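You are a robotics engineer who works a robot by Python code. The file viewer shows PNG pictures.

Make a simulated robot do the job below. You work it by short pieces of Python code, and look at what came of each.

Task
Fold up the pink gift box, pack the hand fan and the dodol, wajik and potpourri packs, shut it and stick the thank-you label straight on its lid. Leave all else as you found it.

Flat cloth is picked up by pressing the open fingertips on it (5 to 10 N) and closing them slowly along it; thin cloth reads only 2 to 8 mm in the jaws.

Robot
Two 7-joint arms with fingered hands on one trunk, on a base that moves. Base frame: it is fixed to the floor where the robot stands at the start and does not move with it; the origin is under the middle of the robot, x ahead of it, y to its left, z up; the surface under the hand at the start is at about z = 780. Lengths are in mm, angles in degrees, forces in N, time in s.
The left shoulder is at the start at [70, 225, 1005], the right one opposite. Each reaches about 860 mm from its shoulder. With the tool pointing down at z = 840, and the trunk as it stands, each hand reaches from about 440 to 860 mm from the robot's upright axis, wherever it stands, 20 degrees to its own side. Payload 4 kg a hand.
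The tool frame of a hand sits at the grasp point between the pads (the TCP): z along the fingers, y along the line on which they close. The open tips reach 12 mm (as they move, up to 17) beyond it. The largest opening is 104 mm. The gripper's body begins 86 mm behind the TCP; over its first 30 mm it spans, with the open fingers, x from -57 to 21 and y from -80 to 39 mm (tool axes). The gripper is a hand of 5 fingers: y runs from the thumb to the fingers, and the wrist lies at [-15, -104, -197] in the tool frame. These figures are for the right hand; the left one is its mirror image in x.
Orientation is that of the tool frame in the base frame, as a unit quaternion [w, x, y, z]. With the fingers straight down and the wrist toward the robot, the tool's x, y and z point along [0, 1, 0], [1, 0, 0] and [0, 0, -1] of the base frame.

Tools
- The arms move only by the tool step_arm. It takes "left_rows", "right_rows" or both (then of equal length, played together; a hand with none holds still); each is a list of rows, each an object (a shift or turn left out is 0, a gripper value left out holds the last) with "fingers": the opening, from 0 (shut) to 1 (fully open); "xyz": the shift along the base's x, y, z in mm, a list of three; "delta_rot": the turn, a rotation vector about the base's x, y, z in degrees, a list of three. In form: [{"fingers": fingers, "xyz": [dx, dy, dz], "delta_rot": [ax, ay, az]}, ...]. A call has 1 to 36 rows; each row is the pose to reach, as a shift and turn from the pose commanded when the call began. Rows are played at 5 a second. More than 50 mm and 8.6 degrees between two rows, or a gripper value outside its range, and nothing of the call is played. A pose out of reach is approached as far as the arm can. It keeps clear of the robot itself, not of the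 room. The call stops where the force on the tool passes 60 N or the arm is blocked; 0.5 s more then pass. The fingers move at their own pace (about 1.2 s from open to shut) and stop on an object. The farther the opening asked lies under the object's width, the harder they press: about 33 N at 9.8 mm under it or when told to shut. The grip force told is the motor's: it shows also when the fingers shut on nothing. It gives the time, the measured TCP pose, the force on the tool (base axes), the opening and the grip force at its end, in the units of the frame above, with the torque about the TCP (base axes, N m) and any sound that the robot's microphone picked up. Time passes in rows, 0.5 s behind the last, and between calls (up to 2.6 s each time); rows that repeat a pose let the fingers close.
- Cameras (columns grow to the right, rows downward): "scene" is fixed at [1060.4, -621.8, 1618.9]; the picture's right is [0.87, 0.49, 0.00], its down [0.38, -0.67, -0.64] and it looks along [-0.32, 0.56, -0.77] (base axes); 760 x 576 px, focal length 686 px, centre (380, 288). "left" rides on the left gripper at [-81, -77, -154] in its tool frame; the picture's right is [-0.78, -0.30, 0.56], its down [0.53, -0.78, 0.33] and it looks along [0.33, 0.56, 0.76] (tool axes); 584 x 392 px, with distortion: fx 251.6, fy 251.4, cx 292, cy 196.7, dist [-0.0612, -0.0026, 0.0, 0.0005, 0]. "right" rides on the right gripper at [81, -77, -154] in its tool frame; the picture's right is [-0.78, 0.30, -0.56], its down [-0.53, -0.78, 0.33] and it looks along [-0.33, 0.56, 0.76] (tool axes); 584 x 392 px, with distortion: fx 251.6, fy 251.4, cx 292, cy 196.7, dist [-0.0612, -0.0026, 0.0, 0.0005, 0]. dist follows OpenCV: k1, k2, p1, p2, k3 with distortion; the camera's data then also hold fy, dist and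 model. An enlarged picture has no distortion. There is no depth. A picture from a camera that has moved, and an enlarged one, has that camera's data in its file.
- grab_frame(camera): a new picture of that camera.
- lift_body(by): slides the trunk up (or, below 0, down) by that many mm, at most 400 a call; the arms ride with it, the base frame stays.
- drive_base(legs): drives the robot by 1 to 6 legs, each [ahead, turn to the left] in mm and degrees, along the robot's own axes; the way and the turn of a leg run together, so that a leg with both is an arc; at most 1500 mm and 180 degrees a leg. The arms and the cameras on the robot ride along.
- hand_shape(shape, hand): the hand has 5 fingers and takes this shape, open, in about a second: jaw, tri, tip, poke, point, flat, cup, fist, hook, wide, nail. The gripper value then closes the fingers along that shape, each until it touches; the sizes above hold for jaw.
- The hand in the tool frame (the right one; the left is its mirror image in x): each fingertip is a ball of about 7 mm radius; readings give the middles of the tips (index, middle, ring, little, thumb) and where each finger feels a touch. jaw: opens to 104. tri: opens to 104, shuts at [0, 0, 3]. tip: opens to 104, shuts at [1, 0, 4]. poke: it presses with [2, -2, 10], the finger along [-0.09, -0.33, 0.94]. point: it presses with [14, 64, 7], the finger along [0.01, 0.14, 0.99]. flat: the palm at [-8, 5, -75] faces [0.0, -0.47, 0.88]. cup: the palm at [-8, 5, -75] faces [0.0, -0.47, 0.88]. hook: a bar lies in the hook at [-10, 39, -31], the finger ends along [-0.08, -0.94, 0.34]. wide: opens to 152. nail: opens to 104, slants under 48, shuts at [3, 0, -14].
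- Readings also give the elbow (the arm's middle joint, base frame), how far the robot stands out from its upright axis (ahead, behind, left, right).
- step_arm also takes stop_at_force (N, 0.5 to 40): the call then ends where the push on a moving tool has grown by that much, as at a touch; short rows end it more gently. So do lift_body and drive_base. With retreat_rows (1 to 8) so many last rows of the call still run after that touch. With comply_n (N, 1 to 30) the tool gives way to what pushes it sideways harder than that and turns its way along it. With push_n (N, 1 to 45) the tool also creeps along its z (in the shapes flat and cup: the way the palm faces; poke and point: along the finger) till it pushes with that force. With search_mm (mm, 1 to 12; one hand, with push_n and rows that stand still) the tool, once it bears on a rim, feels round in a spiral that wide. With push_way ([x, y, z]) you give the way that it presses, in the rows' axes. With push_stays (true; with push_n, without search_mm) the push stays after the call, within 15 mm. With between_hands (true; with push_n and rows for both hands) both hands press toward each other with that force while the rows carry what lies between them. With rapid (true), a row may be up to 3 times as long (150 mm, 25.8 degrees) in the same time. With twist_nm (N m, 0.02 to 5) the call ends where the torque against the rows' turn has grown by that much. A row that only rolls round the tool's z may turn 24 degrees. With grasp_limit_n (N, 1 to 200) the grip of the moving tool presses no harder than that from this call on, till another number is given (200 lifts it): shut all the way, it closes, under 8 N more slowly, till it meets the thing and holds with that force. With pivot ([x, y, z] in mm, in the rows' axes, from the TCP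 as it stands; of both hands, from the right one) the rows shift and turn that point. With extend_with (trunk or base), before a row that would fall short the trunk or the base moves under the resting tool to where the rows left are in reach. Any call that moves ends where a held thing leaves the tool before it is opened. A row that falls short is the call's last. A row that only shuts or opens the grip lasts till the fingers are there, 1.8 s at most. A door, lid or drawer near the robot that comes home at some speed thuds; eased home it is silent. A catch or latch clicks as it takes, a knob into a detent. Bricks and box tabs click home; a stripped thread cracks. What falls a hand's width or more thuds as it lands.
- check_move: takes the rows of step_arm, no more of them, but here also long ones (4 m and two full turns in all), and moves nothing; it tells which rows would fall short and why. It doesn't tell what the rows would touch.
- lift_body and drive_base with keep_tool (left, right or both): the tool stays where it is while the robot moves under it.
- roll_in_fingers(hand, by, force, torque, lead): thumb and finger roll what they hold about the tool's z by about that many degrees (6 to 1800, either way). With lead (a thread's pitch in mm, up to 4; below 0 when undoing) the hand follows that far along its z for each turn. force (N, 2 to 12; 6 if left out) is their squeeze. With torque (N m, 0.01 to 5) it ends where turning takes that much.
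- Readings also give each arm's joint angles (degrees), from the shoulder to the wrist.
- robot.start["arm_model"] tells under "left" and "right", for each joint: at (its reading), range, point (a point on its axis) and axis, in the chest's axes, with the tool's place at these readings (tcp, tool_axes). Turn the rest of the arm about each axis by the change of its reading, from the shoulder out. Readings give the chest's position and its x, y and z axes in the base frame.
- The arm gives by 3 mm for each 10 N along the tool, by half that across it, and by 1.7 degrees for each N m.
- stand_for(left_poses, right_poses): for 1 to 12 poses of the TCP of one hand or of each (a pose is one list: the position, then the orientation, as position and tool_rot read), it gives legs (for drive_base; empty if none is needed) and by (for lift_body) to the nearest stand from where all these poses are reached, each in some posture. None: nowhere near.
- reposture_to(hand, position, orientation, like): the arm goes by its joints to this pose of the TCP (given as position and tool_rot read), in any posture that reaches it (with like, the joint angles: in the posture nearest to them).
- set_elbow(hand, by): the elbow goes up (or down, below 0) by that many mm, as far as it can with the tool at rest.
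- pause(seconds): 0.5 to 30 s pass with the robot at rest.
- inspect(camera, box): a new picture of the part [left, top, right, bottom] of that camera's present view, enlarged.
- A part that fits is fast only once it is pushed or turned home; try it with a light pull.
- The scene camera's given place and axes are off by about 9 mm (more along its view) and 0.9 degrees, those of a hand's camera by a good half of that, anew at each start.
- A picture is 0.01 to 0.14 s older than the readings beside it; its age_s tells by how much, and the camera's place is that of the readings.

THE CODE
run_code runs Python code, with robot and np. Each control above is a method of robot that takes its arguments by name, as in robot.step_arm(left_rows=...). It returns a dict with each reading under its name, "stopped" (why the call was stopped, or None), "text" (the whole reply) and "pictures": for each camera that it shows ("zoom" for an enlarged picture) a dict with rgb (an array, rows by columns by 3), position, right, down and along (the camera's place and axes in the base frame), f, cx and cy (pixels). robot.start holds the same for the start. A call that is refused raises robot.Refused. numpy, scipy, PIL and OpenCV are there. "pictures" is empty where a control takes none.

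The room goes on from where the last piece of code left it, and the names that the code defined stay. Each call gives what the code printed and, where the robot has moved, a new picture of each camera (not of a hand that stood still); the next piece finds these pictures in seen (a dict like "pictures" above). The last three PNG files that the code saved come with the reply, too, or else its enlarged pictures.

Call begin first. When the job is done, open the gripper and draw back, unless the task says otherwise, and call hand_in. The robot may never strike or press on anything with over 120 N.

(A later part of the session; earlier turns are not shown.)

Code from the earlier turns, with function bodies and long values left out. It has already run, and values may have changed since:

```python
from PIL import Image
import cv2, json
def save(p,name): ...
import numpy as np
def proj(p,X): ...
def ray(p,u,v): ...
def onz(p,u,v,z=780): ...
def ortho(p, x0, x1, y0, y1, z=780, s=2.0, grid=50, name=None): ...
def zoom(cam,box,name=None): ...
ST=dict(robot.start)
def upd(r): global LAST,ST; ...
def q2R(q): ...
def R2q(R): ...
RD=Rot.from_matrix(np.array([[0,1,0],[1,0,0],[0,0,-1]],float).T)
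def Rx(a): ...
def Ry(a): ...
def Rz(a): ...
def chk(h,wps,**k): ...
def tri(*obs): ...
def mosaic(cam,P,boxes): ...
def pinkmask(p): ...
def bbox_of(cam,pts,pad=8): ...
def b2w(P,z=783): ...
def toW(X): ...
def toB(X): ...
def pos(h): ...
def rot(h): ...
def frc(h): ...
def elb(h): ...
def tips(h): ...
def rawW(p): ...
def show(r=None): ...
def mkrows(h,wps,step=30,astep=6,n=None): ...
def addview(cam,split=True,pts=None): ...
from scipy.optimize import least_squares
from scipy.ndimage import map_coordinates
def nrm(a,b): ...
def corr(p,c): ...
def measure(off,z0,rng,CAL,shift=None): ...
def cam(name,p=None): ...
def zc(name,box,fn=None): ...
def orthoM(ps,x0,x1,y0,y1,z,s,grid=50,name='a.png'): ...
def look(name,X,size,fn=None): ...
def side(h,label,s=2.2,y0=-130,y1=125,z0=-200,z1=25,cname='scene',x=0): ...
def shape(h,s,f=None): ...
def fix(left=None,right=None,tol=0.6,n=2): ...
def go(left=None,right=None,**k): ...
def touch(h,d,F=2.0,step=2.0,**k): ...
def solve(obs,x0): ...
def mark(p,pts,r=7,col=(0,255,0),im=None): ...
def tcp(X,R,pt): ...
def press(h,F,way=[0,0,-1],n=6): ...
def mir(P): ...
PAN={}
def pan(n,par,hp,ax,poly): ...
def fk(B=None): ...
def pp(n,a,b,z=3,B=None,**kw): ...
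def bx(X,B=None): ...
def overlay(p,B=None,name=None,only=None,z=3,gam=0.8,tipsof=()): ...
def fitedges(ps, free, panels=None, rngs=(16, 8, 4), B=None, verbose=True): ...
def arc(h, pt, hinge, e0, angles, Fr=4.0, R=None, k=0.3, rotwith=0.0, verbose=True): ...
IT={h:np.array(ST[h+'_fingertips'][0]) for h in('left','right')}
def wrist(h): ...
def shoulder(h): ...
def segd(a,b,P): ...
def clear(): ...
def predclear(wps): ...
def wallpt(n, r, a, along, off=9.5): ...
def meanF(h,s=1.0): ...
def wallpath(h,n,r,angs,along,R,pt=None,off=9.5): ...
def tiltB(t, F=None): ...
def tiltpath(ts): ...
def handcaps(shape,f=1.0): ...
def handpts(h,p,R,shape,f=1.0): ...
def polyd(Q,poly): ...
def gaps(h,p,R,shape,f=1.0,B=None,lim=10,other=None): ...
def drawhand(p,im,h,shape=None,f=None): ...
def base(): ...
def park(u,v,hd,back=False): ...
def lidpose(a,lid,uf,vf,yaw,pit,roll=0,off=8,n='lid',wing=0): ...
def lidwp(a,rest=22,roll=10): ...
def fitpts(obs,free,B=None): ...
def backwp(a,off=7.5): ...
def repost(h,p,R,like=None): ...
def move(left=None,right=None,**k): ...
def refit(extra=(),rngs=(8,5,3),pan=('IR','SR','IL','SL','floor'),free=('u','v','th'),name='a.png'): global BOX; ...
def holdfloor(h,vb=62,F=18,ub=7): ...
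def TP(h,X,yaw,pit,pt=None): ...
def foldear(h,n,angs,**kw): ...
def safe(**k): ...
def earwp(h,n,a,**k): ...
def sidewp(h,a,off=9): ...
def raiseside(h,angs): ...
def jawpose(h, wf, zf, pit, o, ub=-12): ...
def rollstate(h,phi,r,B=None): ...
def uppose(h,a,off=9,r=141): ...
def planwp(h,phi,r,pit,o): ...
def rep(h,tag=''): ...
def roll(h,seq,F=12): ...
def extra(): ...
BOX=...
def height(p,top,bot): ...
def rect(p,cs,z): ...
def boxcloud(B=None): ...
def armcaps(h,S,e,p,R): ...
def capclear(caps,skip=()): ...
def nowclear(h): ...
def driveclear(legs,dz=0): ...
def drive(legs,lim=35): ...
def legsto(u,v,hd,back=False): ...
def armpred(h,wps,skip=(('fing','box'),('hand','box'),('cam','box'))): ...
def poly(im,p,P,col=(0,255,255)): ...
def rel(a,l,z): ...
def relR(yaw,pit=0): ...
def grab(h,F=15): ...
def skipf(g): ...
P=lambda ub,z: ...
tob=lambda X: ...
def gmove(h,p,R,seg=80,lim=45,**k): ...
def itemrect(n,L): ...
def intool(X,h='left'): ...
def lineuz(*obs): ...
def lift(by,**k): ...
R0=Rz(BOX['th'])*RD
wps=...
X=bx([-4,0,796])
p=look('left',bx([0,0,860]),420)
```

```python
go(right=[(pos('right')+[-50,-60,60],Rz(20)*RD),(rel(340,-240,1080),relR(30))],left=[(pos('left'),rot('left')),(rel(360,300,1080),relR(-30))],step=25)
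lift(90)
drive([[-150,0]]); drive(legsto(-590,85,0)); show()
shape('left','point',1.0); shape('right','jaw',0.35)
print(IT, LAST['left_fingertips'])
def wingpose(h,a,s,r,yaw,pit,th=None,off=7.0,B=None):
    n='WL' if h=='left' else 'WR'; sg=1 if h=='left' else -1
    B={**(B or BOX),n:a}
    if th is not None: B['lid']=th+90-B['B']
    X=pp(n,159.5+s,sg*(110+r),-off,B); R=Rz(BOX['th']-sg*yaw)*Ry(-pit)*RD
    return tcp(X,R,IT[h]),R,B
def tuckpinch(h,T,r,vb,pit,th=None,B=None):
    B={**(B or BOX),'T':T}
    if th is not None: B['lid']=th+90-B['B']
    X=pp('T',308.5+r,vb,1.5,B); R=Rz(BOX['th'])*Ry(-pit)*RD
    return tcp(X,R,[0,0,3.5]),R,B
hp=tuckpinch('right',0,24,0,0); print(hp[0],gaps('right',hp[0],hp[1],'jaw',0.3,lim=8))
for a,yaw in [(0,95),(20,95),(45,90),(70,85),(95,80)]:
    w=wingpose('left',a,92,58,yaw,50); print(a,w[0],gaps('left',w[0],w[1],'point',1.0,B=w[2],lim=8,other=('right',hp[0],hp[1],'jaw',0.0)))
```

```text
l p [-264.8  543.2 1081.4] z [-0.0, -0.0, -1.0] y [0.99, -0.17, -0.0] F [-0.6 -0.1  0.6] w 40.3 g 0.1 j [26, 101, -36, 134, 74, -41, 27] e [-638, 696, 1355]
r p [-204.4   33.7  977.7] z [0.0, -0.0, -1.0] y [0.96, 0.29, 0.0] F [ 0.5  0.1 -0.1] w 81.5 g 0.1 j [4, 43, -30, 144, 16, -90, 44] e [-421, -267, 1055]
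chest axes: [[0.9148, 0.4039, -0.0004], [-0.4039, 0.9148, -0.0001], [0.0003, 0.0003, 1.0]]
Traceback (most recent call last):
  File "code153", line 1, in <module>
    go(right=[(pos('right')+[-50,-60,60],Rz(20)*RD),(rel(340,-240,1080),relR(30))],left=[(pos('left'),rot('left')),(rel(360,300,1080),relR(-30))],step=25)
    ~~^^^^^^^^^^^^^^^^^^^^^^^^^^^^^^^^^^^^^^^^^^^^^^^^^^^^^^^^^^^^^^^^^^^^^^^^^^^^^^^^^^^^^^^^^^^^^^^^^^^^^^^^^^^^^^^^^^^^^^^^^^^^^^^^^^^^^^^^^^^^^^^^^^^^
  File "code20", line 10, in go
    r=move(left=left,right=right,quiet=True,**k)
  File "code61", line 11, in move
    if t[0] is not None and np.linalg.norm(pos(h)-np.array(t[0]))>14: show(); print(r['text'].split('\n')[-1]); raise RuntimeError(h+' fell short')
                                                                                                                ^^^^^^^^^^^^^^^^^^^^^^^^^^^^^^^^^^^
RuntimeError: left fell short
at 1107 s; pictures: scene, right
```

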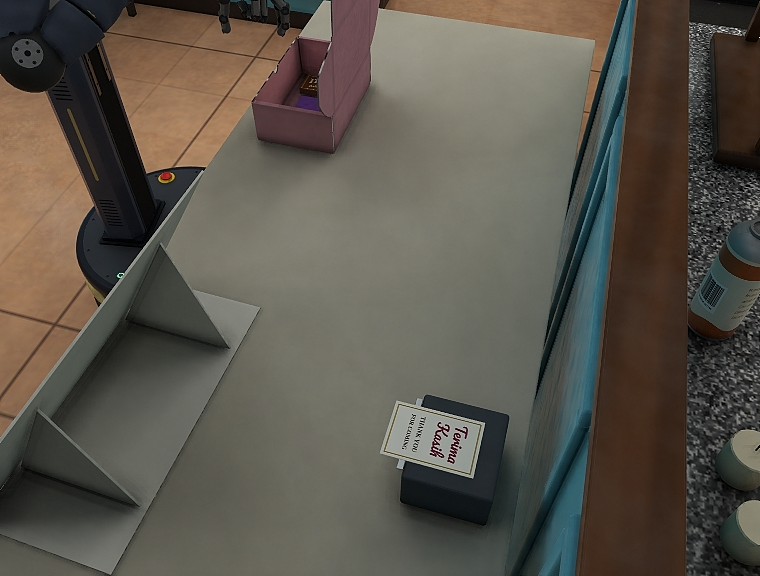

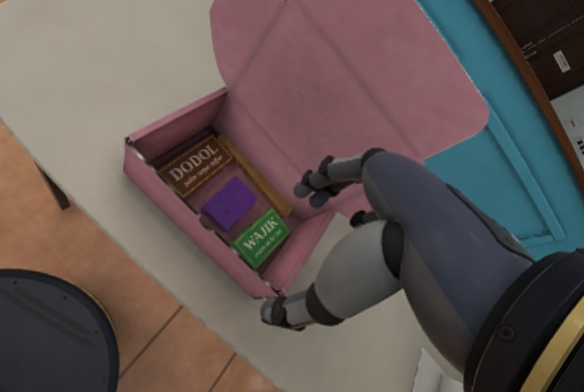

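```python
print([l for l in LAST['text'].split('\n')][-3:])
drive([[-150,0]],lim=20)
go(right=(rel(400,-170,990),relR(40)))
go(left=(rel(400,250,990),relR(-45)))
lift(90)
drive(legsto(-590,85,0)); show()
shape('left','point',1.0); shape('right','jaw',0.35)
print(IT, LAST['left_fingertips'])
def wingpose(h,a,s,r,yaw,pit,th=None,off=7.0,B=None):
    n='WL' if h=='left' else 'WR'; sg=1 if h=='left' else -1
    B={**(B or BOX),n:a}
    if th is not None: B['lid']=th+90-B['B']
    X=pp(n,159.5+s,sg*(110+r),-off,B); R=Rz(BOX['th']-sg*yaw)*Ry(-pit)*RD
    return tcp(X,R,IT[h]),R,B
def tuckpinch(h,T,r,vb,pit,th=None,B=None):
    B={**(B or BOX),'T':T}
    if th is not None: B['lid']=th+90-B['B']
    X=pp('T',308.5+r,vb,1.5,B); R=Rz(BOX['th'])*Ry(-pit)*RD
    return tcp(X,R,[0,0,3.5]),R,B
hp=tuckpinch('right',0,24,0,0); print(hp[0],gaps('right',hp[0],hp[1],'jaw',0.3,lim=8))
for a,yaw in [(0,95),(20,95),(45,90),(70,85),(95,80)]:
    w=wingpose('left',a,92,58,yaw,50); print(a,w[0],gaps('left',w[0],w[1],'point',1.0,B=w[2],lim=8,other=('right',hp[0],hp[1],'jaw',0.0)))
```

```text
['stands out: [470.0, 270.0, 625.0, 519.0]', 'chest position: [-133.0, 268.5, 1300.3]', 'chest axes: [[0.9148, 0.4039, -0.0004], [-0.4039, 0.9148, -0.0001], [0.0003, 0.0003, 1.0]]']
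{'card': (295, 'rua'), 'box': (82, 'rfing'), 'disp': (670, 'rfing')} (array([-753.,  121.]), np.float64(10.2))
base [-748.9  121.8    9.9] 
l p [-412.4  516.5 1080.7] z [-0.0, -0.0, -1.0] y [0.99, -0.17, -0.0] F [-0.2 -1.4  0.1] w 40.3 g 0.1 j [26, 101, -36, 134, 74, -41, 27] e [-786, 673, 1353]
r p [-325.4   22.5  990.6] z [0.0, 0.0, -1.0] y [0.64, 0.77, 0.0] F [-0.3 -0.8 -0.6] w 81.5 g 0.0 j [14, 52, -28, 134, 47, -72, 13] e [-530, -327, 1103]
l p [-398.7  439.5  988.8] z [0.0, -0.0, -1.0] y [0.82, -0.58, 0.0] F [1.7 0.2 0.7] w 40.3 g 0.1 j [21, 78, -40, 129, 69, -46, 1] e [-735, 677, 1229]
r p [-325.5   24.3  990.7] z [0.0, 0.0, -1.0] y [0.64, 0.77, 0.0] F [-0.8  0.5 -0.3] w 81.5 g 0.0 j [15, 51, -29, 134, 47, -73, 14] e [-529, -321, 1096]
shoulder z 1391.0 
{'card': (232, 'rfing'), 'box': (58, 'lfing'), 'disp': (569, 'rfing')} (array([-590.,   85.]), np.float64(-0.0))
base [-588.1   85.1    0.8] 
l p [-188.6  343.6 1079.2] z [0.0, 0.0, -1.0] y [0.72, -0.69, 0.0] F [ 0.5 -0.   0. ] w 40.3 g 0.1 j [21, 78, -40, 129, 68, -47, 2] e [-481, 634, 1315]
r p [-185.3  -77.1 1079.9] z [0.0, 0.0, -1.0] y [0.76, 0.65, 0.0] F [-1.5  0.2  0.6] w 81.5 g 0.0 j [15, 52, -29, 134, 47, -72, 13] e [-443, -390, 1187]
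{'left': array([-13.8,  62.8,  -0.3]), 'right': array([14.3, 63.9, -0.3])} [[-14.1, 63.0, -0.2], [9.5, -7.2, -57.5], [25.4, -10.4, -61.4], [36.4, -9.8, -66.9], [-18.1, 30.9, -27.3]]
[ -36.    85.9 1041.1] {}
0 [-13.5 292.8 908.2] {'idx3-WL': -1, 'idx2-WL': 0}
20 [-33.8 292.1 908.6] {'idx3-WL': -1, 'idx2-WL': 6}
45 [-60.3 282.9 909.1] {'idx3-WL': -1}
70 [-80.4 264.6 909.5] {'idx3-WL': -1}
95 [-90.7 240.8 909.6] {'idx3-WL': -1}
at 1124 s; pictures: scene, right, left
```

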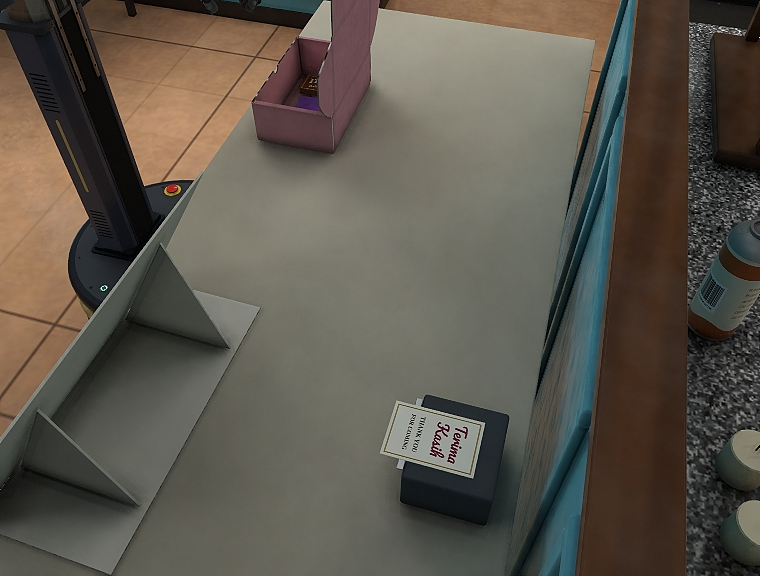

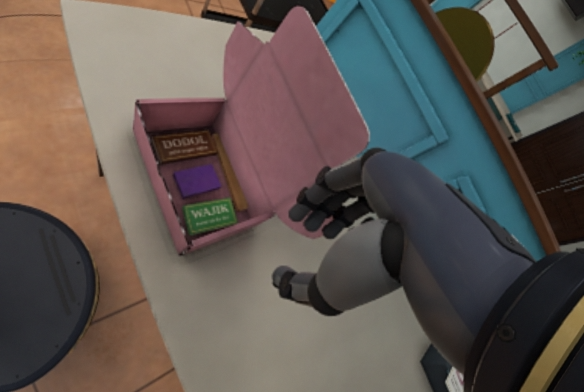

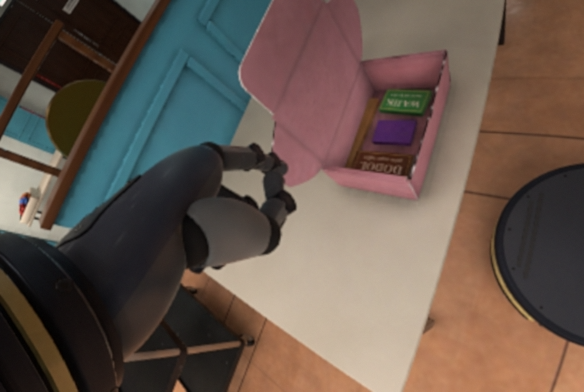

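```python
pR=zc('right',[110,0,400,270]); overlay(pR,name='a.png')
pL=zc('left',[220,0,480,215]); overlay(pL,name='b.png')
hp=tuckpinch('right',0,24,-15,0)
chk('right',[(hp[0]+[-60,-60,100],Rz(15)*RD),(hp[0]+[0,0,80],hp[1]),hp[:2]])
W0=wingpose('left',0,92,58,95,50)
chk('left',[(np.array([-110,400,1000.]),Rz(-75)*Ry(-30)*RD),(W0[0]+[18,50,10],W0[1]),W0[:2]]+[wingpose('left',a,92,58,y,50)[:2] for a,y in[(45,90),(95,80)]])
```

```text
every row is in reach
right fingertips at the last pose, as now bent (base frame): [[460.0, 340.0, 1037.0], [464.0, 324.0, 1037.0], [469.0, 308.0, 1041.0], [475.0, 293.0, 1053.0], [412.0, 322.0, 1038.0]]
left hand would fall short: row 5, 6, 7, 8 (row 5: the arm is stretched; short by 25.0 mm and 4.0 degrees; another posture of the arm reaches the last pose; with extend_with the robot looks for a place from which the rows are in reach)
left fingertips at the last pose, as now bent (base frame): [[347.0, 437.0, 958.0], [332.0, 529.0, 942.0], [344.0, 540.0, 942.0], [353.0, 548.0, 945.0], [326.0, 473.0, 951.0]]
at 1124 s; pictures: scene, a.png, b.png
```

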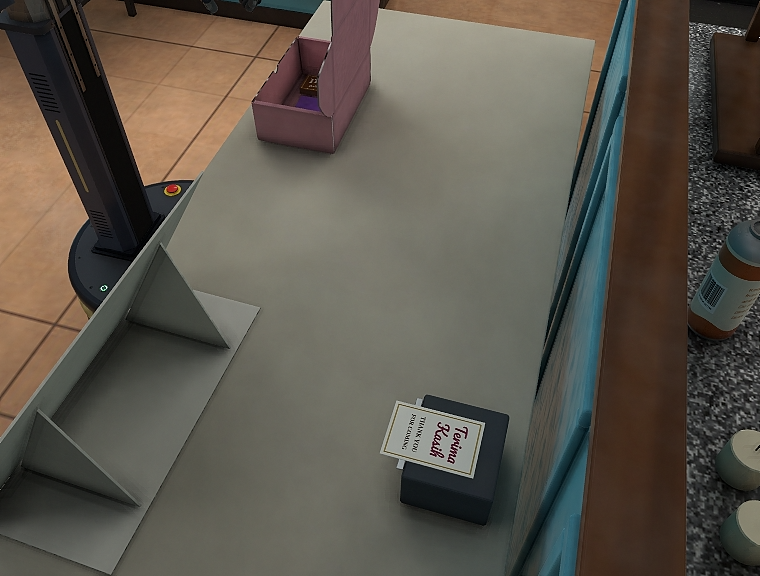

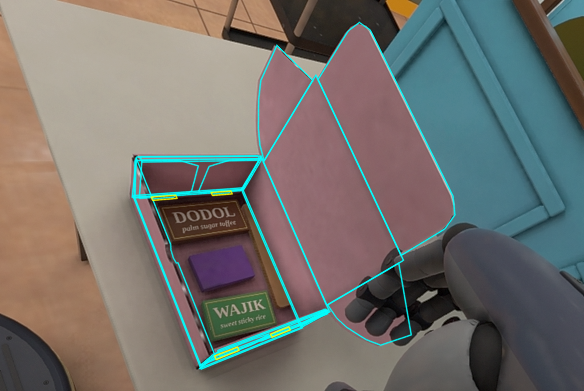

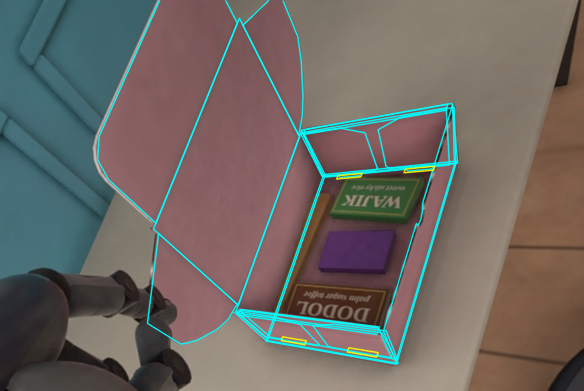

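```python
go(right=(rel(350,-210,1150),relR(30)),left=(rel(400,330,1110),Rz(-70)*Ry(-30)*RD))
drive([[70,0]]); lift(-100); show()
chk('right',[(np.array([-130,-60,1110.]),Rz(20)*RD),(hp[0]+[0,0,80],hp[1]),hp[:2]])
chk('left',[(W0[0]+[18,70,20],W0[1]),W0[:2]]+[wingpose('left',a,92,58,y,50)[:2] for a,y in[(45,90),(95,80)]])
```

```text
l p [-192.3  397.1 1101.8] z [0.15, -0.34, -0.93] y [0.43, -0.82, 0.37] F [ 0.4 -0.6 -0.1] w 0.0 g 0.2 j [-19, 61, 14, 112, 113, -60, -63] e [-560, 603, 1235]
r p [-213.4 -104.2 1123.4] z [0.0, 0.0, -1.0] y [0.82, 0.57, 0.0] F [ 1.  -0.6  0.2] w 36.9 g 0.0 j [11, 60, -20, 144, 52, -75, 23] e [-461, -421, 1223]
chest axes: [[0.9676, 0.2525, -0.0003], [-0.2525, 0.9676, -0.0003], [0.0002, 0.0004, 1.0]]
Traceback (most recent call last):
  File "code156", line 1, in <module>
    go(right=(rel(350,-210,1150),relR(30)),left=(rel(400,330,1110),Rz(-70)*Ry(-30)*RD))
    ~~^^^^^^^^^^^^^^^^^^^^^^^^^^^^^^^^^^^^^^^^^^^^^^^^^^^^^^^^^^^^^^^^^^^^^^^^^^^^^^^^^
  File "code20", line 10, in go
    r=move(left=left,right=right,quiet=True,**k)
  File "code61", line 11, in move
    if t[0] is not None and np.linalg.norm(pos(h)-np.array(t[0]))>14: show(); print(r['text'].split('\n')[-1]); raise RuntimeError(h+' fell short')
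                                                                                                                ^^^^^^^^^^^^^^^^^^^^^^^^^^^^^^^^^^^
RuntimeError: left fell short
at 1127 s; pictures: scene, right, left
```

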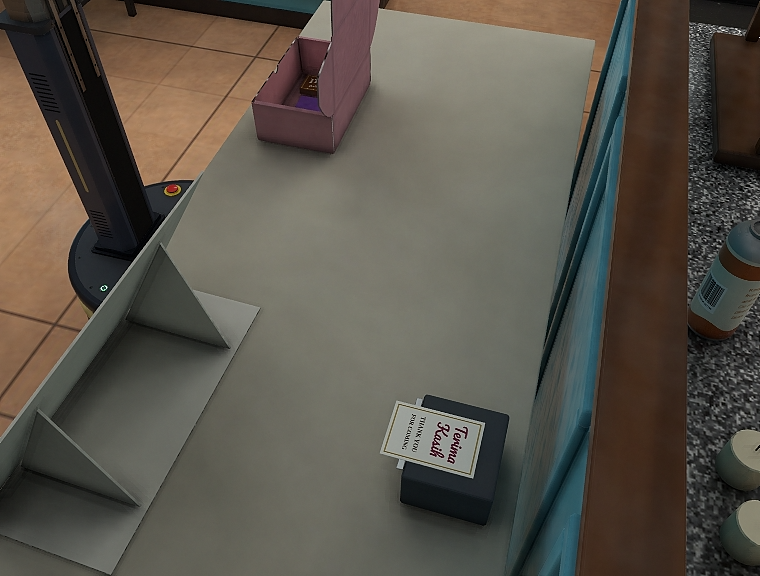

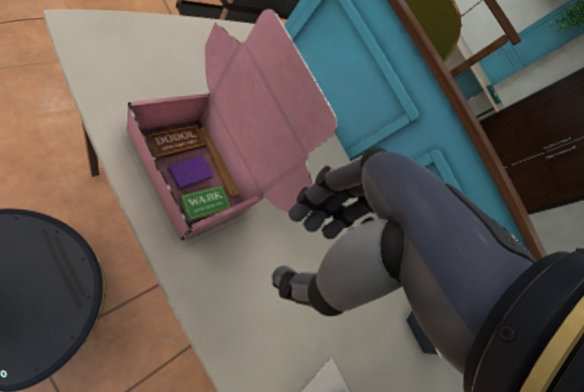

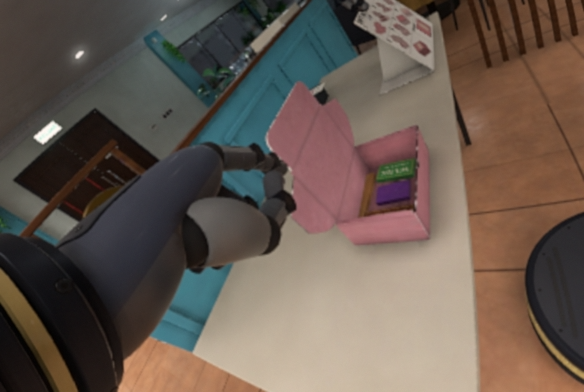

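```python
def dsw(h,p,R): return np.linalg.norm(np.array(p)+R.apply([-15 if h=='right' else 15,-104,-197])-shoulder(h))
go(right=(np.array([-140,-190,1150.]),Rz(35)*RD),left=(np.array([-190,430,1110.]),Rz(-70)*Ry(-30)*RD))
drive([[70,0]]); lift(-100); show()
print(dsw('right',hp[0]+[0,0,80],hp[1]),dsw('left',*W0[:2]))
chk('right',[(np.array([-60,-110,1130.]),Rz(20)*RD),(hp[0]+[0,0,80],hp[1]),hp[:2]])
chk('left',[(W0[0]+[18,70,20],W0[1]),W0[:2]]+[wingpose('left',a,92,58,y,50)[:2] for a,y in[(45,90),(95,80)]])
```

```text
l p [-188.8  428.6 1110.1] z [0.17, -0.47, -0.87] y [0.3, -0.82, 0.5] F [0.1 0.1 0.1] w 0.0 g 0.1 j [-14, 58, 15, 100, 124, -73, -79] e [-554, 595, 1222]
r p [-138.5 -190.  1149.2] z [-0.0, -0.0, -1.0] y [0.82, 0.57, -0.0] F [-1.1  0.3 -0.7] w 36.9 g 0.1 j [15, 67, -12, 126, 71, -69, 5] e [-458, -440, 1265]
{'card': (197, 'rfing'), 'box': (153, 'rfing'), 'disp': (485, 'rfing')} (array([-518.,   86.]), np.float64(0.8))
base [-521.8   88.6    0.6] 
shoulder z 1289.0 
l p [-120.7  431.  1009.7] z [0.18, -0.47, -0.87] y [0.3, -0.81, 0.5] F [ 0.1  0.1 -0.4] w 0.0 g 0.1 j [-14, 58, 14, 100, 124, -73, -79] e [-482, 595, 1121]
r p [ -70.  -189.1 1050. ] z [-0.0, 0.0, -1.0] y [0.82, 0.57, -0.0] F [-0.  -0.2 -0.3] w 36.7 g 0.0 j [15, 67, -12, 126, 71, -69, 5] e [-391, -438, 1172]
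364.5391021337081 612.3379303660473
every row is in reach
right fingertips at the last pose, as now bent (base frame): [[461.0, 341.0, 1036.0], [464.0, 325.0, 1036.0], [469.0, 309.0, 1040.0], [475.0, 294.0, 1052.0], [412.0, 323.0, 1037.0]]
every row is in reach
left fingertips at the last pose, as now bent (base frame): [[349.0, 438.0, 958.0], [334.0, 530.0, 941.0], [346.0, 540.0, 942.0], [355.0, 549.0, 945.0], [328.0, 474.0, 951.0]]
at 1133 s; pictures: scene, right, left
```

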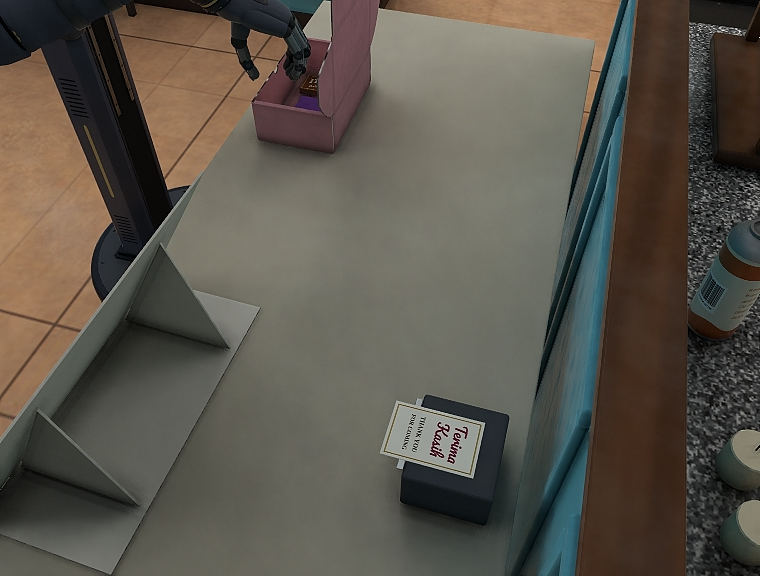

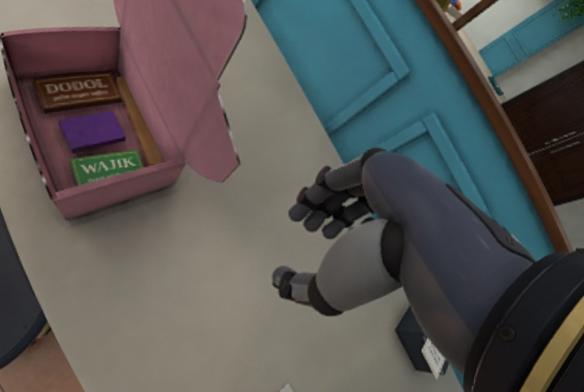

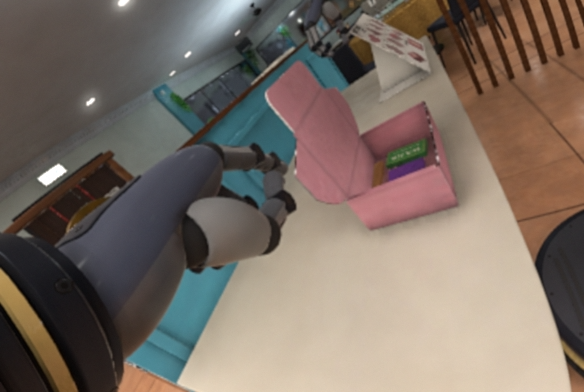

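```python
go(left=[(W0[0]+[14,80,30],W0[1]),(W0[0]+[10,0,0],W0[1])],step=20)
go(right=[(np.array([-60,-110,1130.]),Rz(20)*RD),(hp[0]+[0,0,80],hp[1])],step=20)
p=cam('right'); overlay(p,name='a.png',only=['lid','T','WL','WR'],tipsof=['right'])
go(right=hp[:2],step=10,stop_at_force=4); print(LAST['stopped'])
grab('right',25)
p=cam('left'); overlay(p,name='b.png',only=['lid','T','WL','WR'],z=0,tipsof=['left'])
```

```text
l p [ -4.2 294.2 907.1] z [-0.07, -0.76, -0.64] y [-0.05, -0.64, 0.77] F [-0.1  0.   0.4] w 0.0 g 0.2 j [38, 26, -22, 37, 118, -103, -109] e [-258, 454, 1063]
r p [ -70.5 -188.5 1049.5] z [-0.0, 0.0, -1.0] y [0.82, 0.57, -0.0] F [ 0.9 -0.5  0. ] w 36.7 g 0.1 j [15, 67, -12, 126, 71, -69, 5] e [-391, -439, 1164]
l p [ -5.  293.4 907.9] z [-0.06, -0.76, -0.64] y [-0.05, -0.64, 0.77] F [0.4 0.3 0. ] w 0.0 g 0.1 j [38, 26, -22, 37, 118, -102, -109] e [-257, 453, 1063]
r p [ -35.7   68.3 1121.1] z [-0.0, 0.0, -1.0] y [1.0, 0.01, -0.0] F [ 0.2 -0.1 -0.6] w 36.7 g 0.0 j [80, 24, -74, 119, 50, -104, 84] e [-140, -249, 1242]
l p [ -5.  293.4 907.9] z [-0.06, -0.76, -0.64] y [-0.05, -0.64, 0.77] F [ 0.6 -0.2  0.2] w 0.0 g 0.0 j [38, 26, -22, 37, 118, -103, -109] e [-259, 451, 1068]
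r p [ -35.4   71.3 1041.3] z [-0.0, 0.0, -1.0] y [1.0, 0.0, -0.0] F [ 0.2 -0.3  0.1] w 36.7 g 0.1 j [72, 25, -82, 118, 39, -97, 86] e [-150, -254, 1202]
None
l p [ -5.  293.4 907.9] z [-0.06, -0.76, -0.64] y [-0.05, -0.64, 0.77] F [-0.7 -0.3  0.3] w 0.0 g 0.0 j [38, 26, -22, 37, 118, -103, -109] e [-259, 451, 1068]
r p [ -35.6   71.1 1041.1] z [-0.0, 0.0, -1.0] y [1.0, 0.01, -0.0] F [ 0.2 -1.2 -0.1] w 0.1 g 24.6 j [72, 25, -82, 118, 39, -97, 86] e [-156, -252, 1201]
touch [[7.2, -0.7, 3.9], [-11.6, -1.7, 4.2], [-26.9, -2.8, 0.1], [-43.1, -4.1, -13.0], [0.1, -4.0, 3.2]]
at 1151 s; pictures: scene, right, left, a.png, b.png
```

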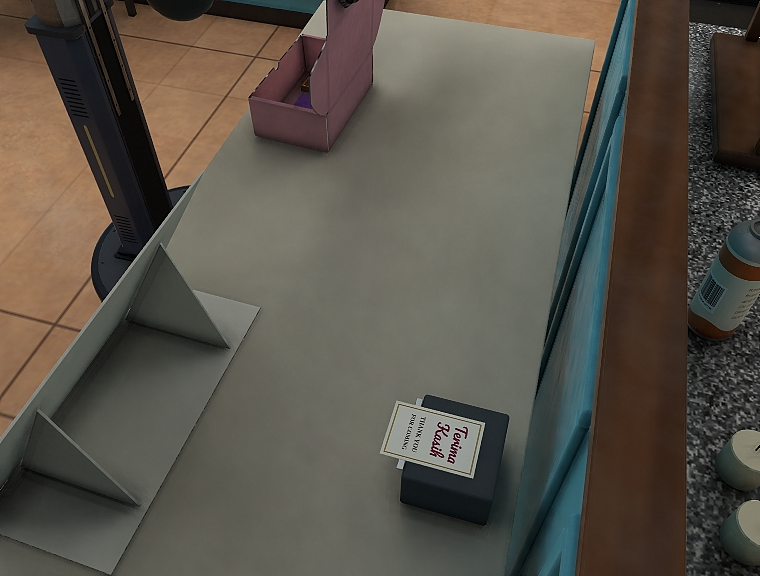

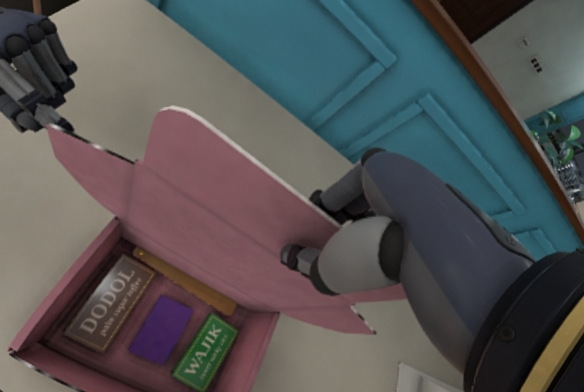

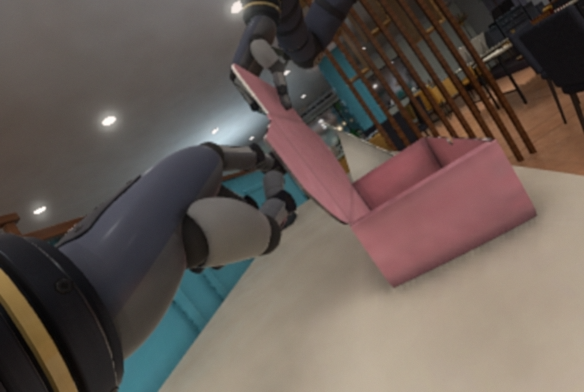

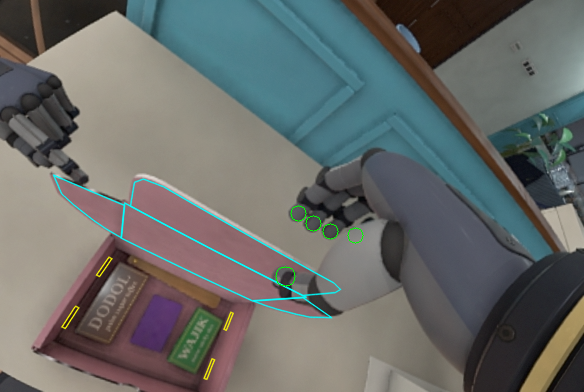

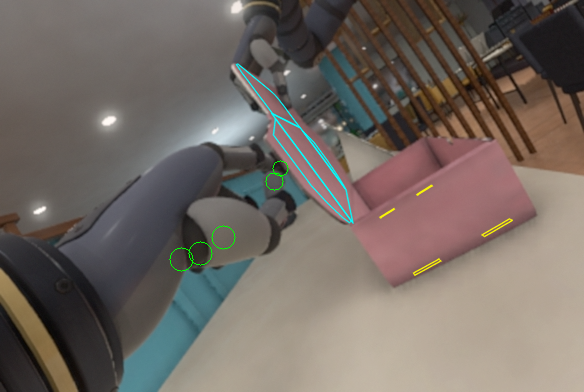

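```python
pS=look('scene',bx([0,0,840]),330); Image.fromarray(pS['rgb'].astype(np.uint8)).save('a.png')
pL=zc('left',[320,110,560,300],'b.png')
```

```text
at 1151 s; pictures: a.png, b.png
```

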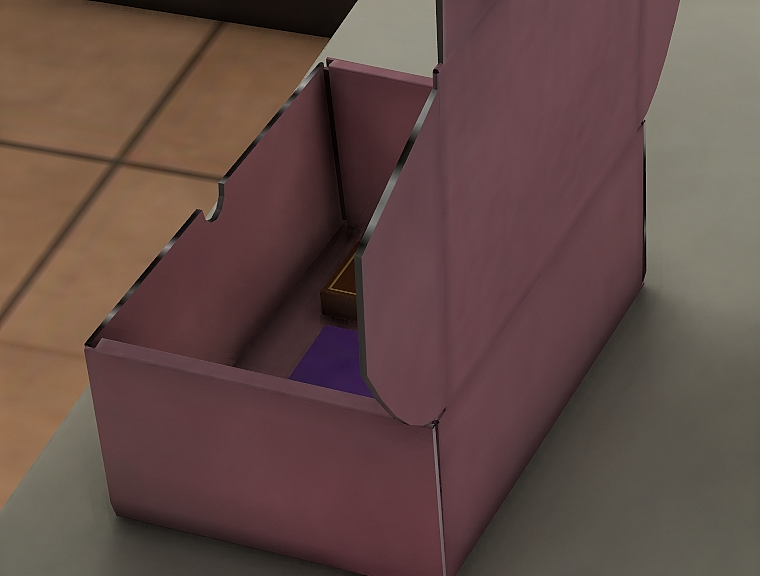

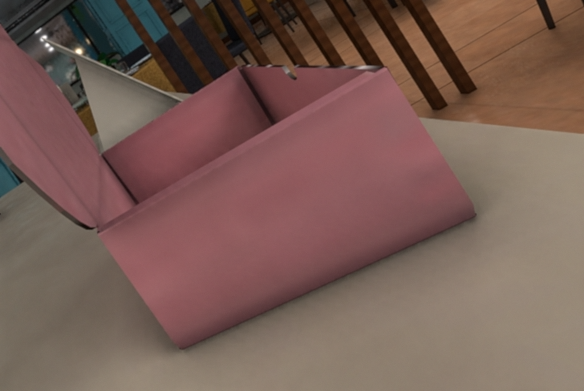

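```python
def modelmask(p,B,sc=2):
    h,w=p['rgb'].shape[:2]; m=np.zeros((h*sc,w*sc),np.uint8)
    for n,(R,t) in fk(B).items():
        poly_=PAN[n]['poly']; Q=np.concatenate([np.linspace(poly_[i],poly_[(i+1)%len(poly_)],6) for i in range(len(poly_))])
        for z in (0,1.5,3):
            uv=proj(p,np.c_[Q,np.full(len(Q),z)]@R.T+t)
            if np.abs(uv).max()<8000: cv2.fillPoly(m,[np.round((uv+0.5)*sc*8-4).astype(np.int32)],1,cv2.LINE_8,3)
    return cv2.morphologyEx(m,cv2.MORPH_CLOSE,np.ones((5,5),np.uint8))
def fitsil(ps,free,rngs=(12,6,3),B=None,panels=None,verbose=True,ret=False):
    B=dict(B or BOX); ms=[pinkmask(p) for p in ps]; S=[]
    for n,P in PAN.items():
        if panels is not None and n not in panels: continue
        pl=P['poly']
        for i in range(len(pl)):
            a,b=pl[i],pl[(i+1)%len(pl)]; L=np.linalg.norm(b-a)
            if L<12: continue
            for t in np.linspace(0.12,0.88,max(2,int(L/9))):
                for z in(0,3): S.append((n,np.r_[a+(b-a)*t,z],np.r_[(b-a)/L,0]))
    for rng in rngs:
        T=fk(B); O=[]
        for ci,(p,m) in enumerate(zip(ps,ms)):
            h,w=m.shape; mm=modelmask(p,B); lum=p['rgb'].astype(float).max(-1)
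            for n,x0,d in S:
                R,t=T[n]; X=R@x0+t; dep=(X-p['position'])@p['along']
                if dep<30: continue
                q=proj(p,np.array([X,X+R@d*0.5])); tg=q[1]-q[0]; sc_=p['f']/dep
                if np.linalg.norm(tg)<0.12*sc_: continue
                tg/=np.linalg.norm(tg); ni=np.array([tg[1],-tg[0]]); rr=max(rng*sc_,3)
                if not(rr+3<q[0][0]<w-rr-4 and rr+3<q[0][1]<h-rr-4): continue
                ins=lambda s: mm[int((q[0][1]+s*ni[1]+0.5)*2),int((q[0][0]+s*ni[0]+0.5)*2)]
                if ins(1.3) and not ins(-1.3): ni=-ni
                if ins(1.3) or not ins(-1.3) or not ins(-rr) or ins(rr): continue
                ss=np.linspace(-rr,rr,80); uv=q[0]+ss[:,None]*ni
                f=map_coordinates(m,[uv[:,1],uv[:,0]],order=1); hi=np.median(f[:6]); lo=np.median(f[-6:])
                if hi<14 or lo>8: continue
                th=(hi+min(lo,0))/2; k=np.argmax(f<th)
                if k<2 or (f[k+10:]>th).any(): continue
                if map_coordinates(lum,[uv[-4:,1],uv[-4:,0]],order=1).mean()<55: continue
                O.append((ci,n,x0,uv[k],ni,sc_))
        if len(O)<6: print('few',len(O)); return B
        def res(v):
            T=fk({**B,**dict(zip(free,v))})
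            return np.r_[[((proj(ps[ci],T[n][0]@x0+T[n][1])-uv)@ni)/sc_ for ci,n,x0,uv,ni,sc_ in O],(v-v0)*0.05]
        v0=np.array([B[k] for k in free],float)
        s=least_squares(res,v0,loss='cauchy',f_scale=max(0.7,rng/6),max_nfev=12); B.update({k:float(a) for k,a in zip(free,s.x)})
    if verbose:
        from collections import Counter
        print('fit',dict(Counter((o[0],o[1]) for o in O)),'med',np.round(np.median(abs(s.fun)),2),{k:round(B[k],1) for k in free})
    return B
def views(X=None,size=430):
    X=bx([0,0,880]) if X is None else X
    return [look('scene',bx([0,0,835]),430),cam('left'),cam('right')]
ps=views(); B=fitsil(ps,['u','v','th','lid','T'],B={**BOX,'th':-3})
overlay(ps[0],B,name='a.png'); overlay(ps[1],B,name='b.png'); overlay(ps[2],B,name='c.png')
```

```text
fit {(0, 'F'): 3, (0, 'B'): 15, (0, 'SL'): 14, (0, 'PL'): 4, (0, 'WL'): 7, (0, 'FER'): 1, (0, 'SR'): 8, (1, 'floor'): 16, (1, 'F'): 5, (1, 'B'): 4, (1, 'T'): 19, (1, 'FEL'): 2, (1, 'SL'): 26, (1, 'WL'): 14, (1, 'SR'): 3, (1, 'PR'): 15, (1, 'WR'): 21, (2, 'T'): 25, (2, 'SL'): 17, (2, 'PL'): 4, (2, 'WL'): 19, (2, 'SR'): 10, (2, 'PR'): 10, (2, 'WR'): 20} med 0.55 {'u': -121.7, 'v': 93.4, 'th': -3.6, 'lid': -0.2, 'T': -0.8}
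at 1151 s; pictures: a.png, b.png, c.png
```

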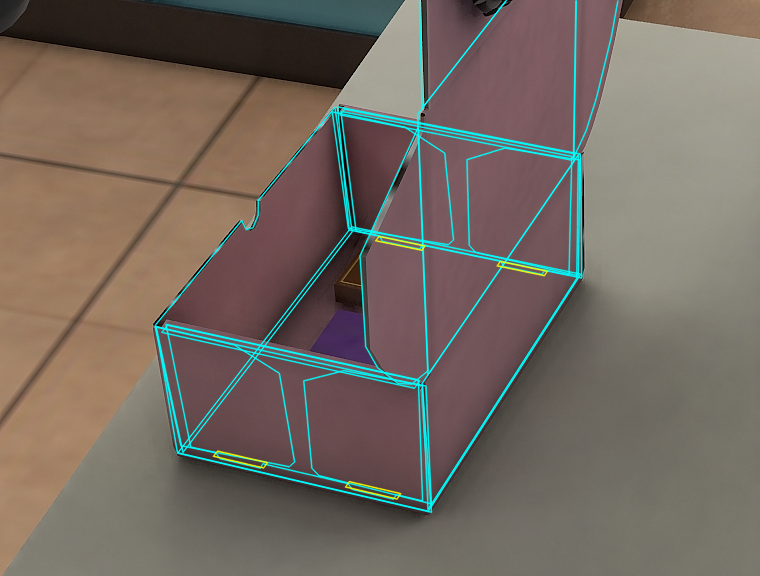

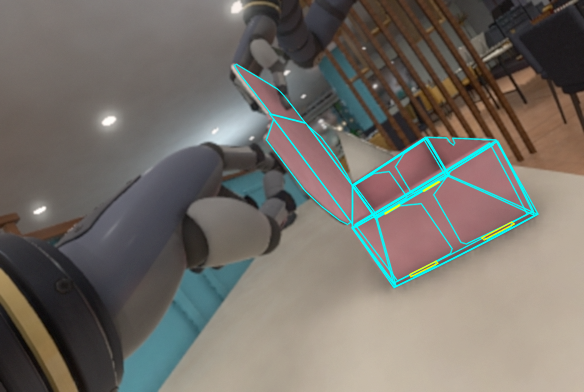

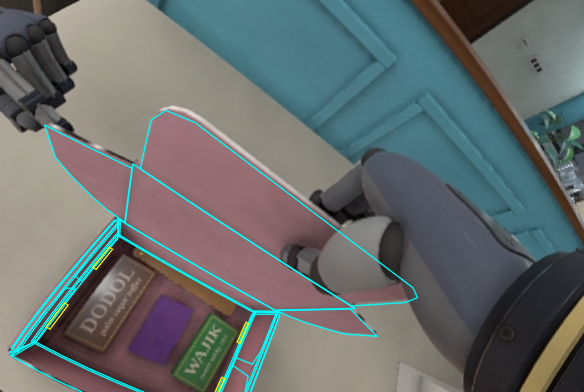

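```python
BOX=B
for i in range(4):
    move(right=(pos('right')+[0,0,-1.5],None),hold=2,quiet=True); f=frc('right'); print(f,pos('right'))
    if f[2]>6.5: break
def wingpush(h,angs,s=92,r=58,F=6,pit=50):
    ws=[wingpose(h,a,s,r,np.interp(a,[0,20,95],[92,92,80]),pit)[:2] for a in angs]
    move(**{h:ws},step=5,hold=2,stop_at_force=F,quiet=True); o='right' if h=='left' else 'left'
    print(angs[-1],'F',frc(h),'hold',frc(o),LAST['stopped'] or '')
wingpush('left',[5,15,25]); wingpush('left',[35,45])
ps=views(); B=fitsil(ps,['u','v','th','lid','T','WL'],B={**BOX,'WL':42})
overlay(ps[1],B,name='b.png'); overlay(ps[2],B,name='c.png')
```

```text
[-0.   2.1  2.1] [ -35.1   71.  1040.8]
[ 1.4 -0.1  6.8] [ -35.5   72.1 1041.5]
25 F [ 2.8 -0.1  0.7] hold [-2.   2.1  6.7] 
45 F [2.3 1.5 0.5] hold [-2.1  1.6  5.7] 
fit {(0, 'floor'): 6, (0, 'F'): 3, (0, 'B'): 24, (0, 'lid'): 11, (0, 'SL'): 8, (0, 'PL'): 6, (0, 'WL'): 11, (0, 'FER'): 2, (0, 'SR'): 8, (1, 'floor'): 16, (1, 'F'): 7, (1, 'B'): 7, (1, 'lid'): 6, (1, 'T'): 23, (1, 'SL'): 35, (1, 'WL'): 5, (1, 'PR'): 16, (1, 'WR'): 16, (2, 'F'): 3, (2, 'T'): 24, (2, 'SL'): 17, (2, 'PL'): 6, (2, 'WL'): 17, (2, 'SR'): 10, (2, 'PR'): 10, (2, 'WR'): 20} med 0.55 {'u': -126.1, 'v': 90.4, 'th': -1.6, 'lid': -0.6, 'T': -1.4, 'WL': 38.1}
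at 1157 s; pictures: scene, left, b.png, c.png
```

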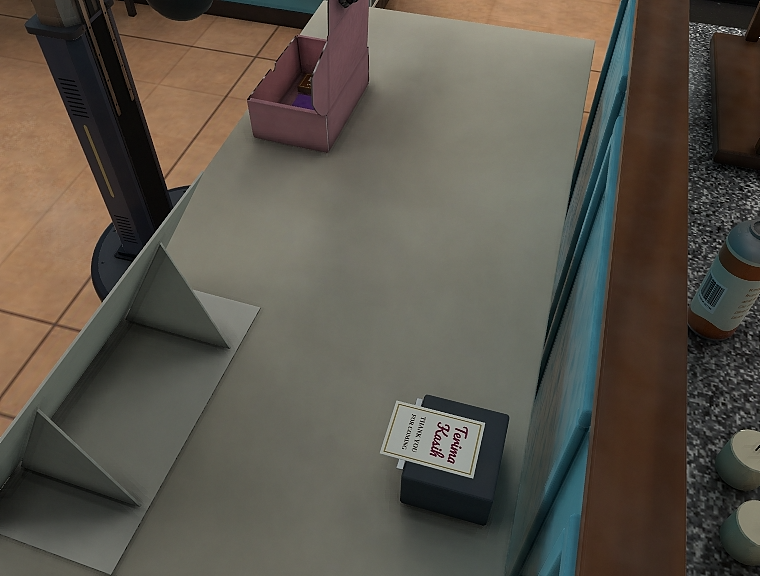

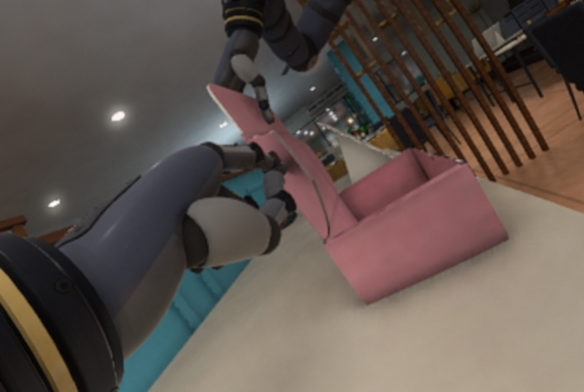

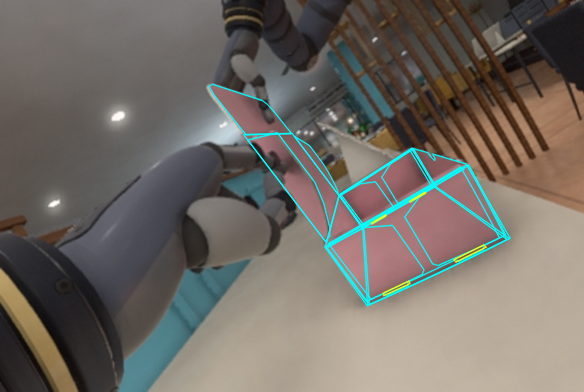

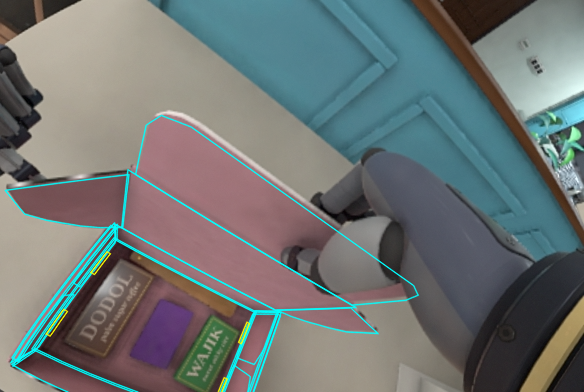

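```python
BOX=B
def anchor(h,F):
    for i in range(5):
        if meanF(h)[2]>F: break
        move(**{h:(pos(h)+[0,0,-1.2],None)},hold=2,quiet=True)
    print('anchor',frc(h),pos(h))
anchor('right',9)
wingpush('left',[50,60,70])
ps=views(); BOX=fitsil(ps,['u','v','th','lid','T','WL'],B={**BOX,'WL':67})
wingpush('left',[78,86,94])
ps=views(); B=fitsil(ps,['u','v','th','lid','T','WL'],B={**BOX,'WL':92})
overlay(ps[1],B,name='b.png'); overlay(ps[2],B,name='c.png')
```

```text
anchor [-0.4  2.1  9.9] [ -35.5   72.4 1041.1]
70 F [0.7 0.8 0.9] hold [-0.4 -0.1  9.7] 
fit {(0, 'floor'): 8, (0, 'F'): 3, (0, 'B'): 32, (0, 'lid'): 11, (0, 'SL'): 16, (0, 'PL'): 6, (0, 'FER'): 2, (0, 'SR'): 8, (1, 'floor'): 16, (1, 'F'): 20, (1, 'B'): 1, (1, 'lid'): 7, (1, 'T'): 14, (1, 'SL'): 27, (1, 'WL'): 7, (1, 'SR'): 27, (1, 'PR'): 32, (1, 'WR'): 17, (2, 'F'): 2, (2, 'T'): 24, (2, 'SL'): 13, (2, 'PL'): 1, (2, 'WL'): 19, (2, 'SR'): 10, (2, 'PR'): 10, (2, 'WR'): 20} med 0.52 {'u': -125.8, 'v': 88.8, 'th': -1.6, 'lid': -1.6, 'T': 0.7, 'WL': 75.2}
94 F [1.3 2.5 0. ] hold [-0.2 -0.5  8.9] 
fit {(0, 'floor'): 4, (0, 'F'): 3, (0, 'B'): 32, (0, 'SL'): 15, (0, 'PL'): 6, (0, 'FER'): 2, (0, 'SR'): 8, (1, 'floor'): 16, (1, 'F'): 22, (1, 'T'): 20, (1, 'SL'): 27, (1, 'PR'): 15, (1, 'WR'): 21, (2, 'lid'): 1, (2, 'T'): 25, (2, 'SL'): 12, (2, 'PL'): 5, (2, 'WL'): 2, (2, 'SR'): 10, (2, 'PR'): 10, (2, 'WR'): 20} med 0.45 {'u': -126.0, 'v': 89.3, 'th': -1.6, 'lid': -1.1, 'T': -0.8, 'WL': 271.1}
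at 1168 s; pictures: scene, left, b.png, c.png
```

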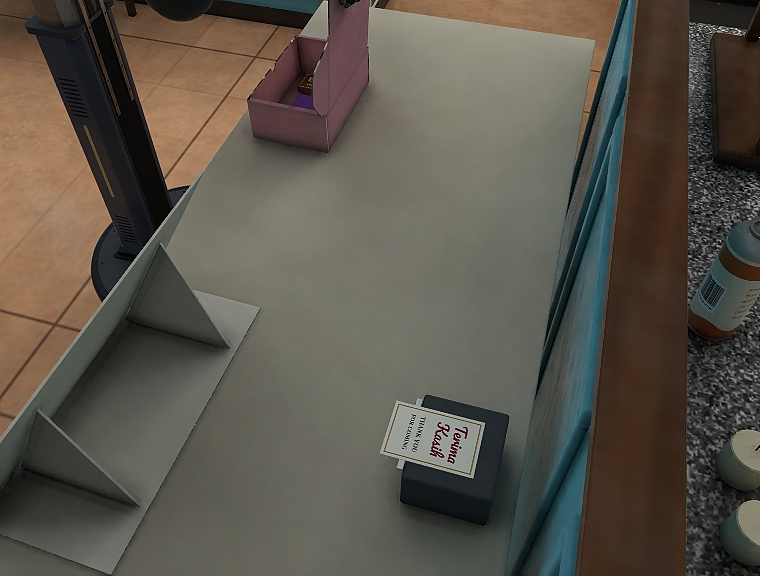

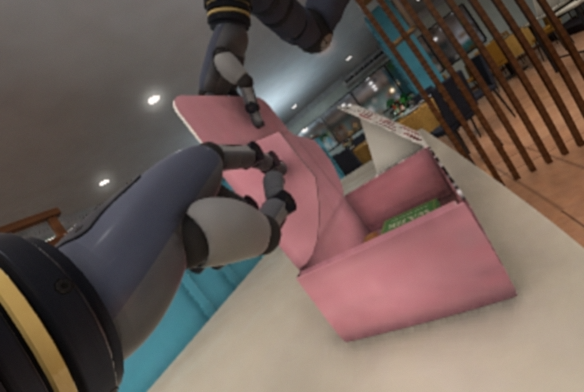

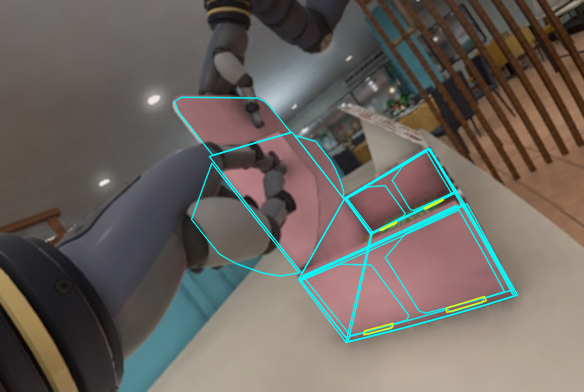

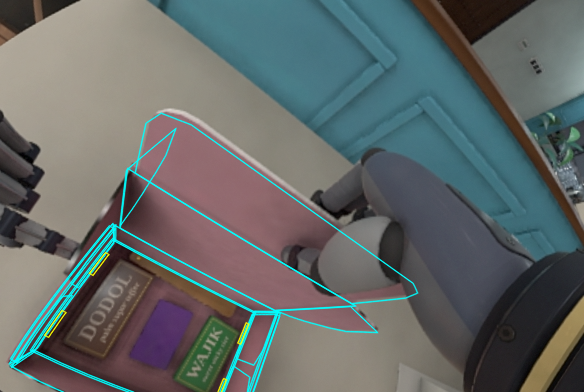

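```python
BOX={**B,'WL':96}
p=zc('right',[0,150,200,330]); im=p['rgb'].astype(np.uint8).copy()
for a,c in[(85,(255,255,0)),(90,(0,255,0)),(95,(0,255,255)),(100,(255,0,0))]:
    uv=proj(p,pp('WL',275.5,182.8,1.5,WL=a)); cv2.circle(im,(int(uv[0]),int(uv[1])),2,c,-1)
Image.fromarray(im).save('a.png'); print(tips('left')[0], pp('WL',159.5+92,168,-7,WL=94))
```

```text
[-96.1 202.5 959. ] [-99.1 203.  959.1]
at 1168 s; pictures: a.png
```

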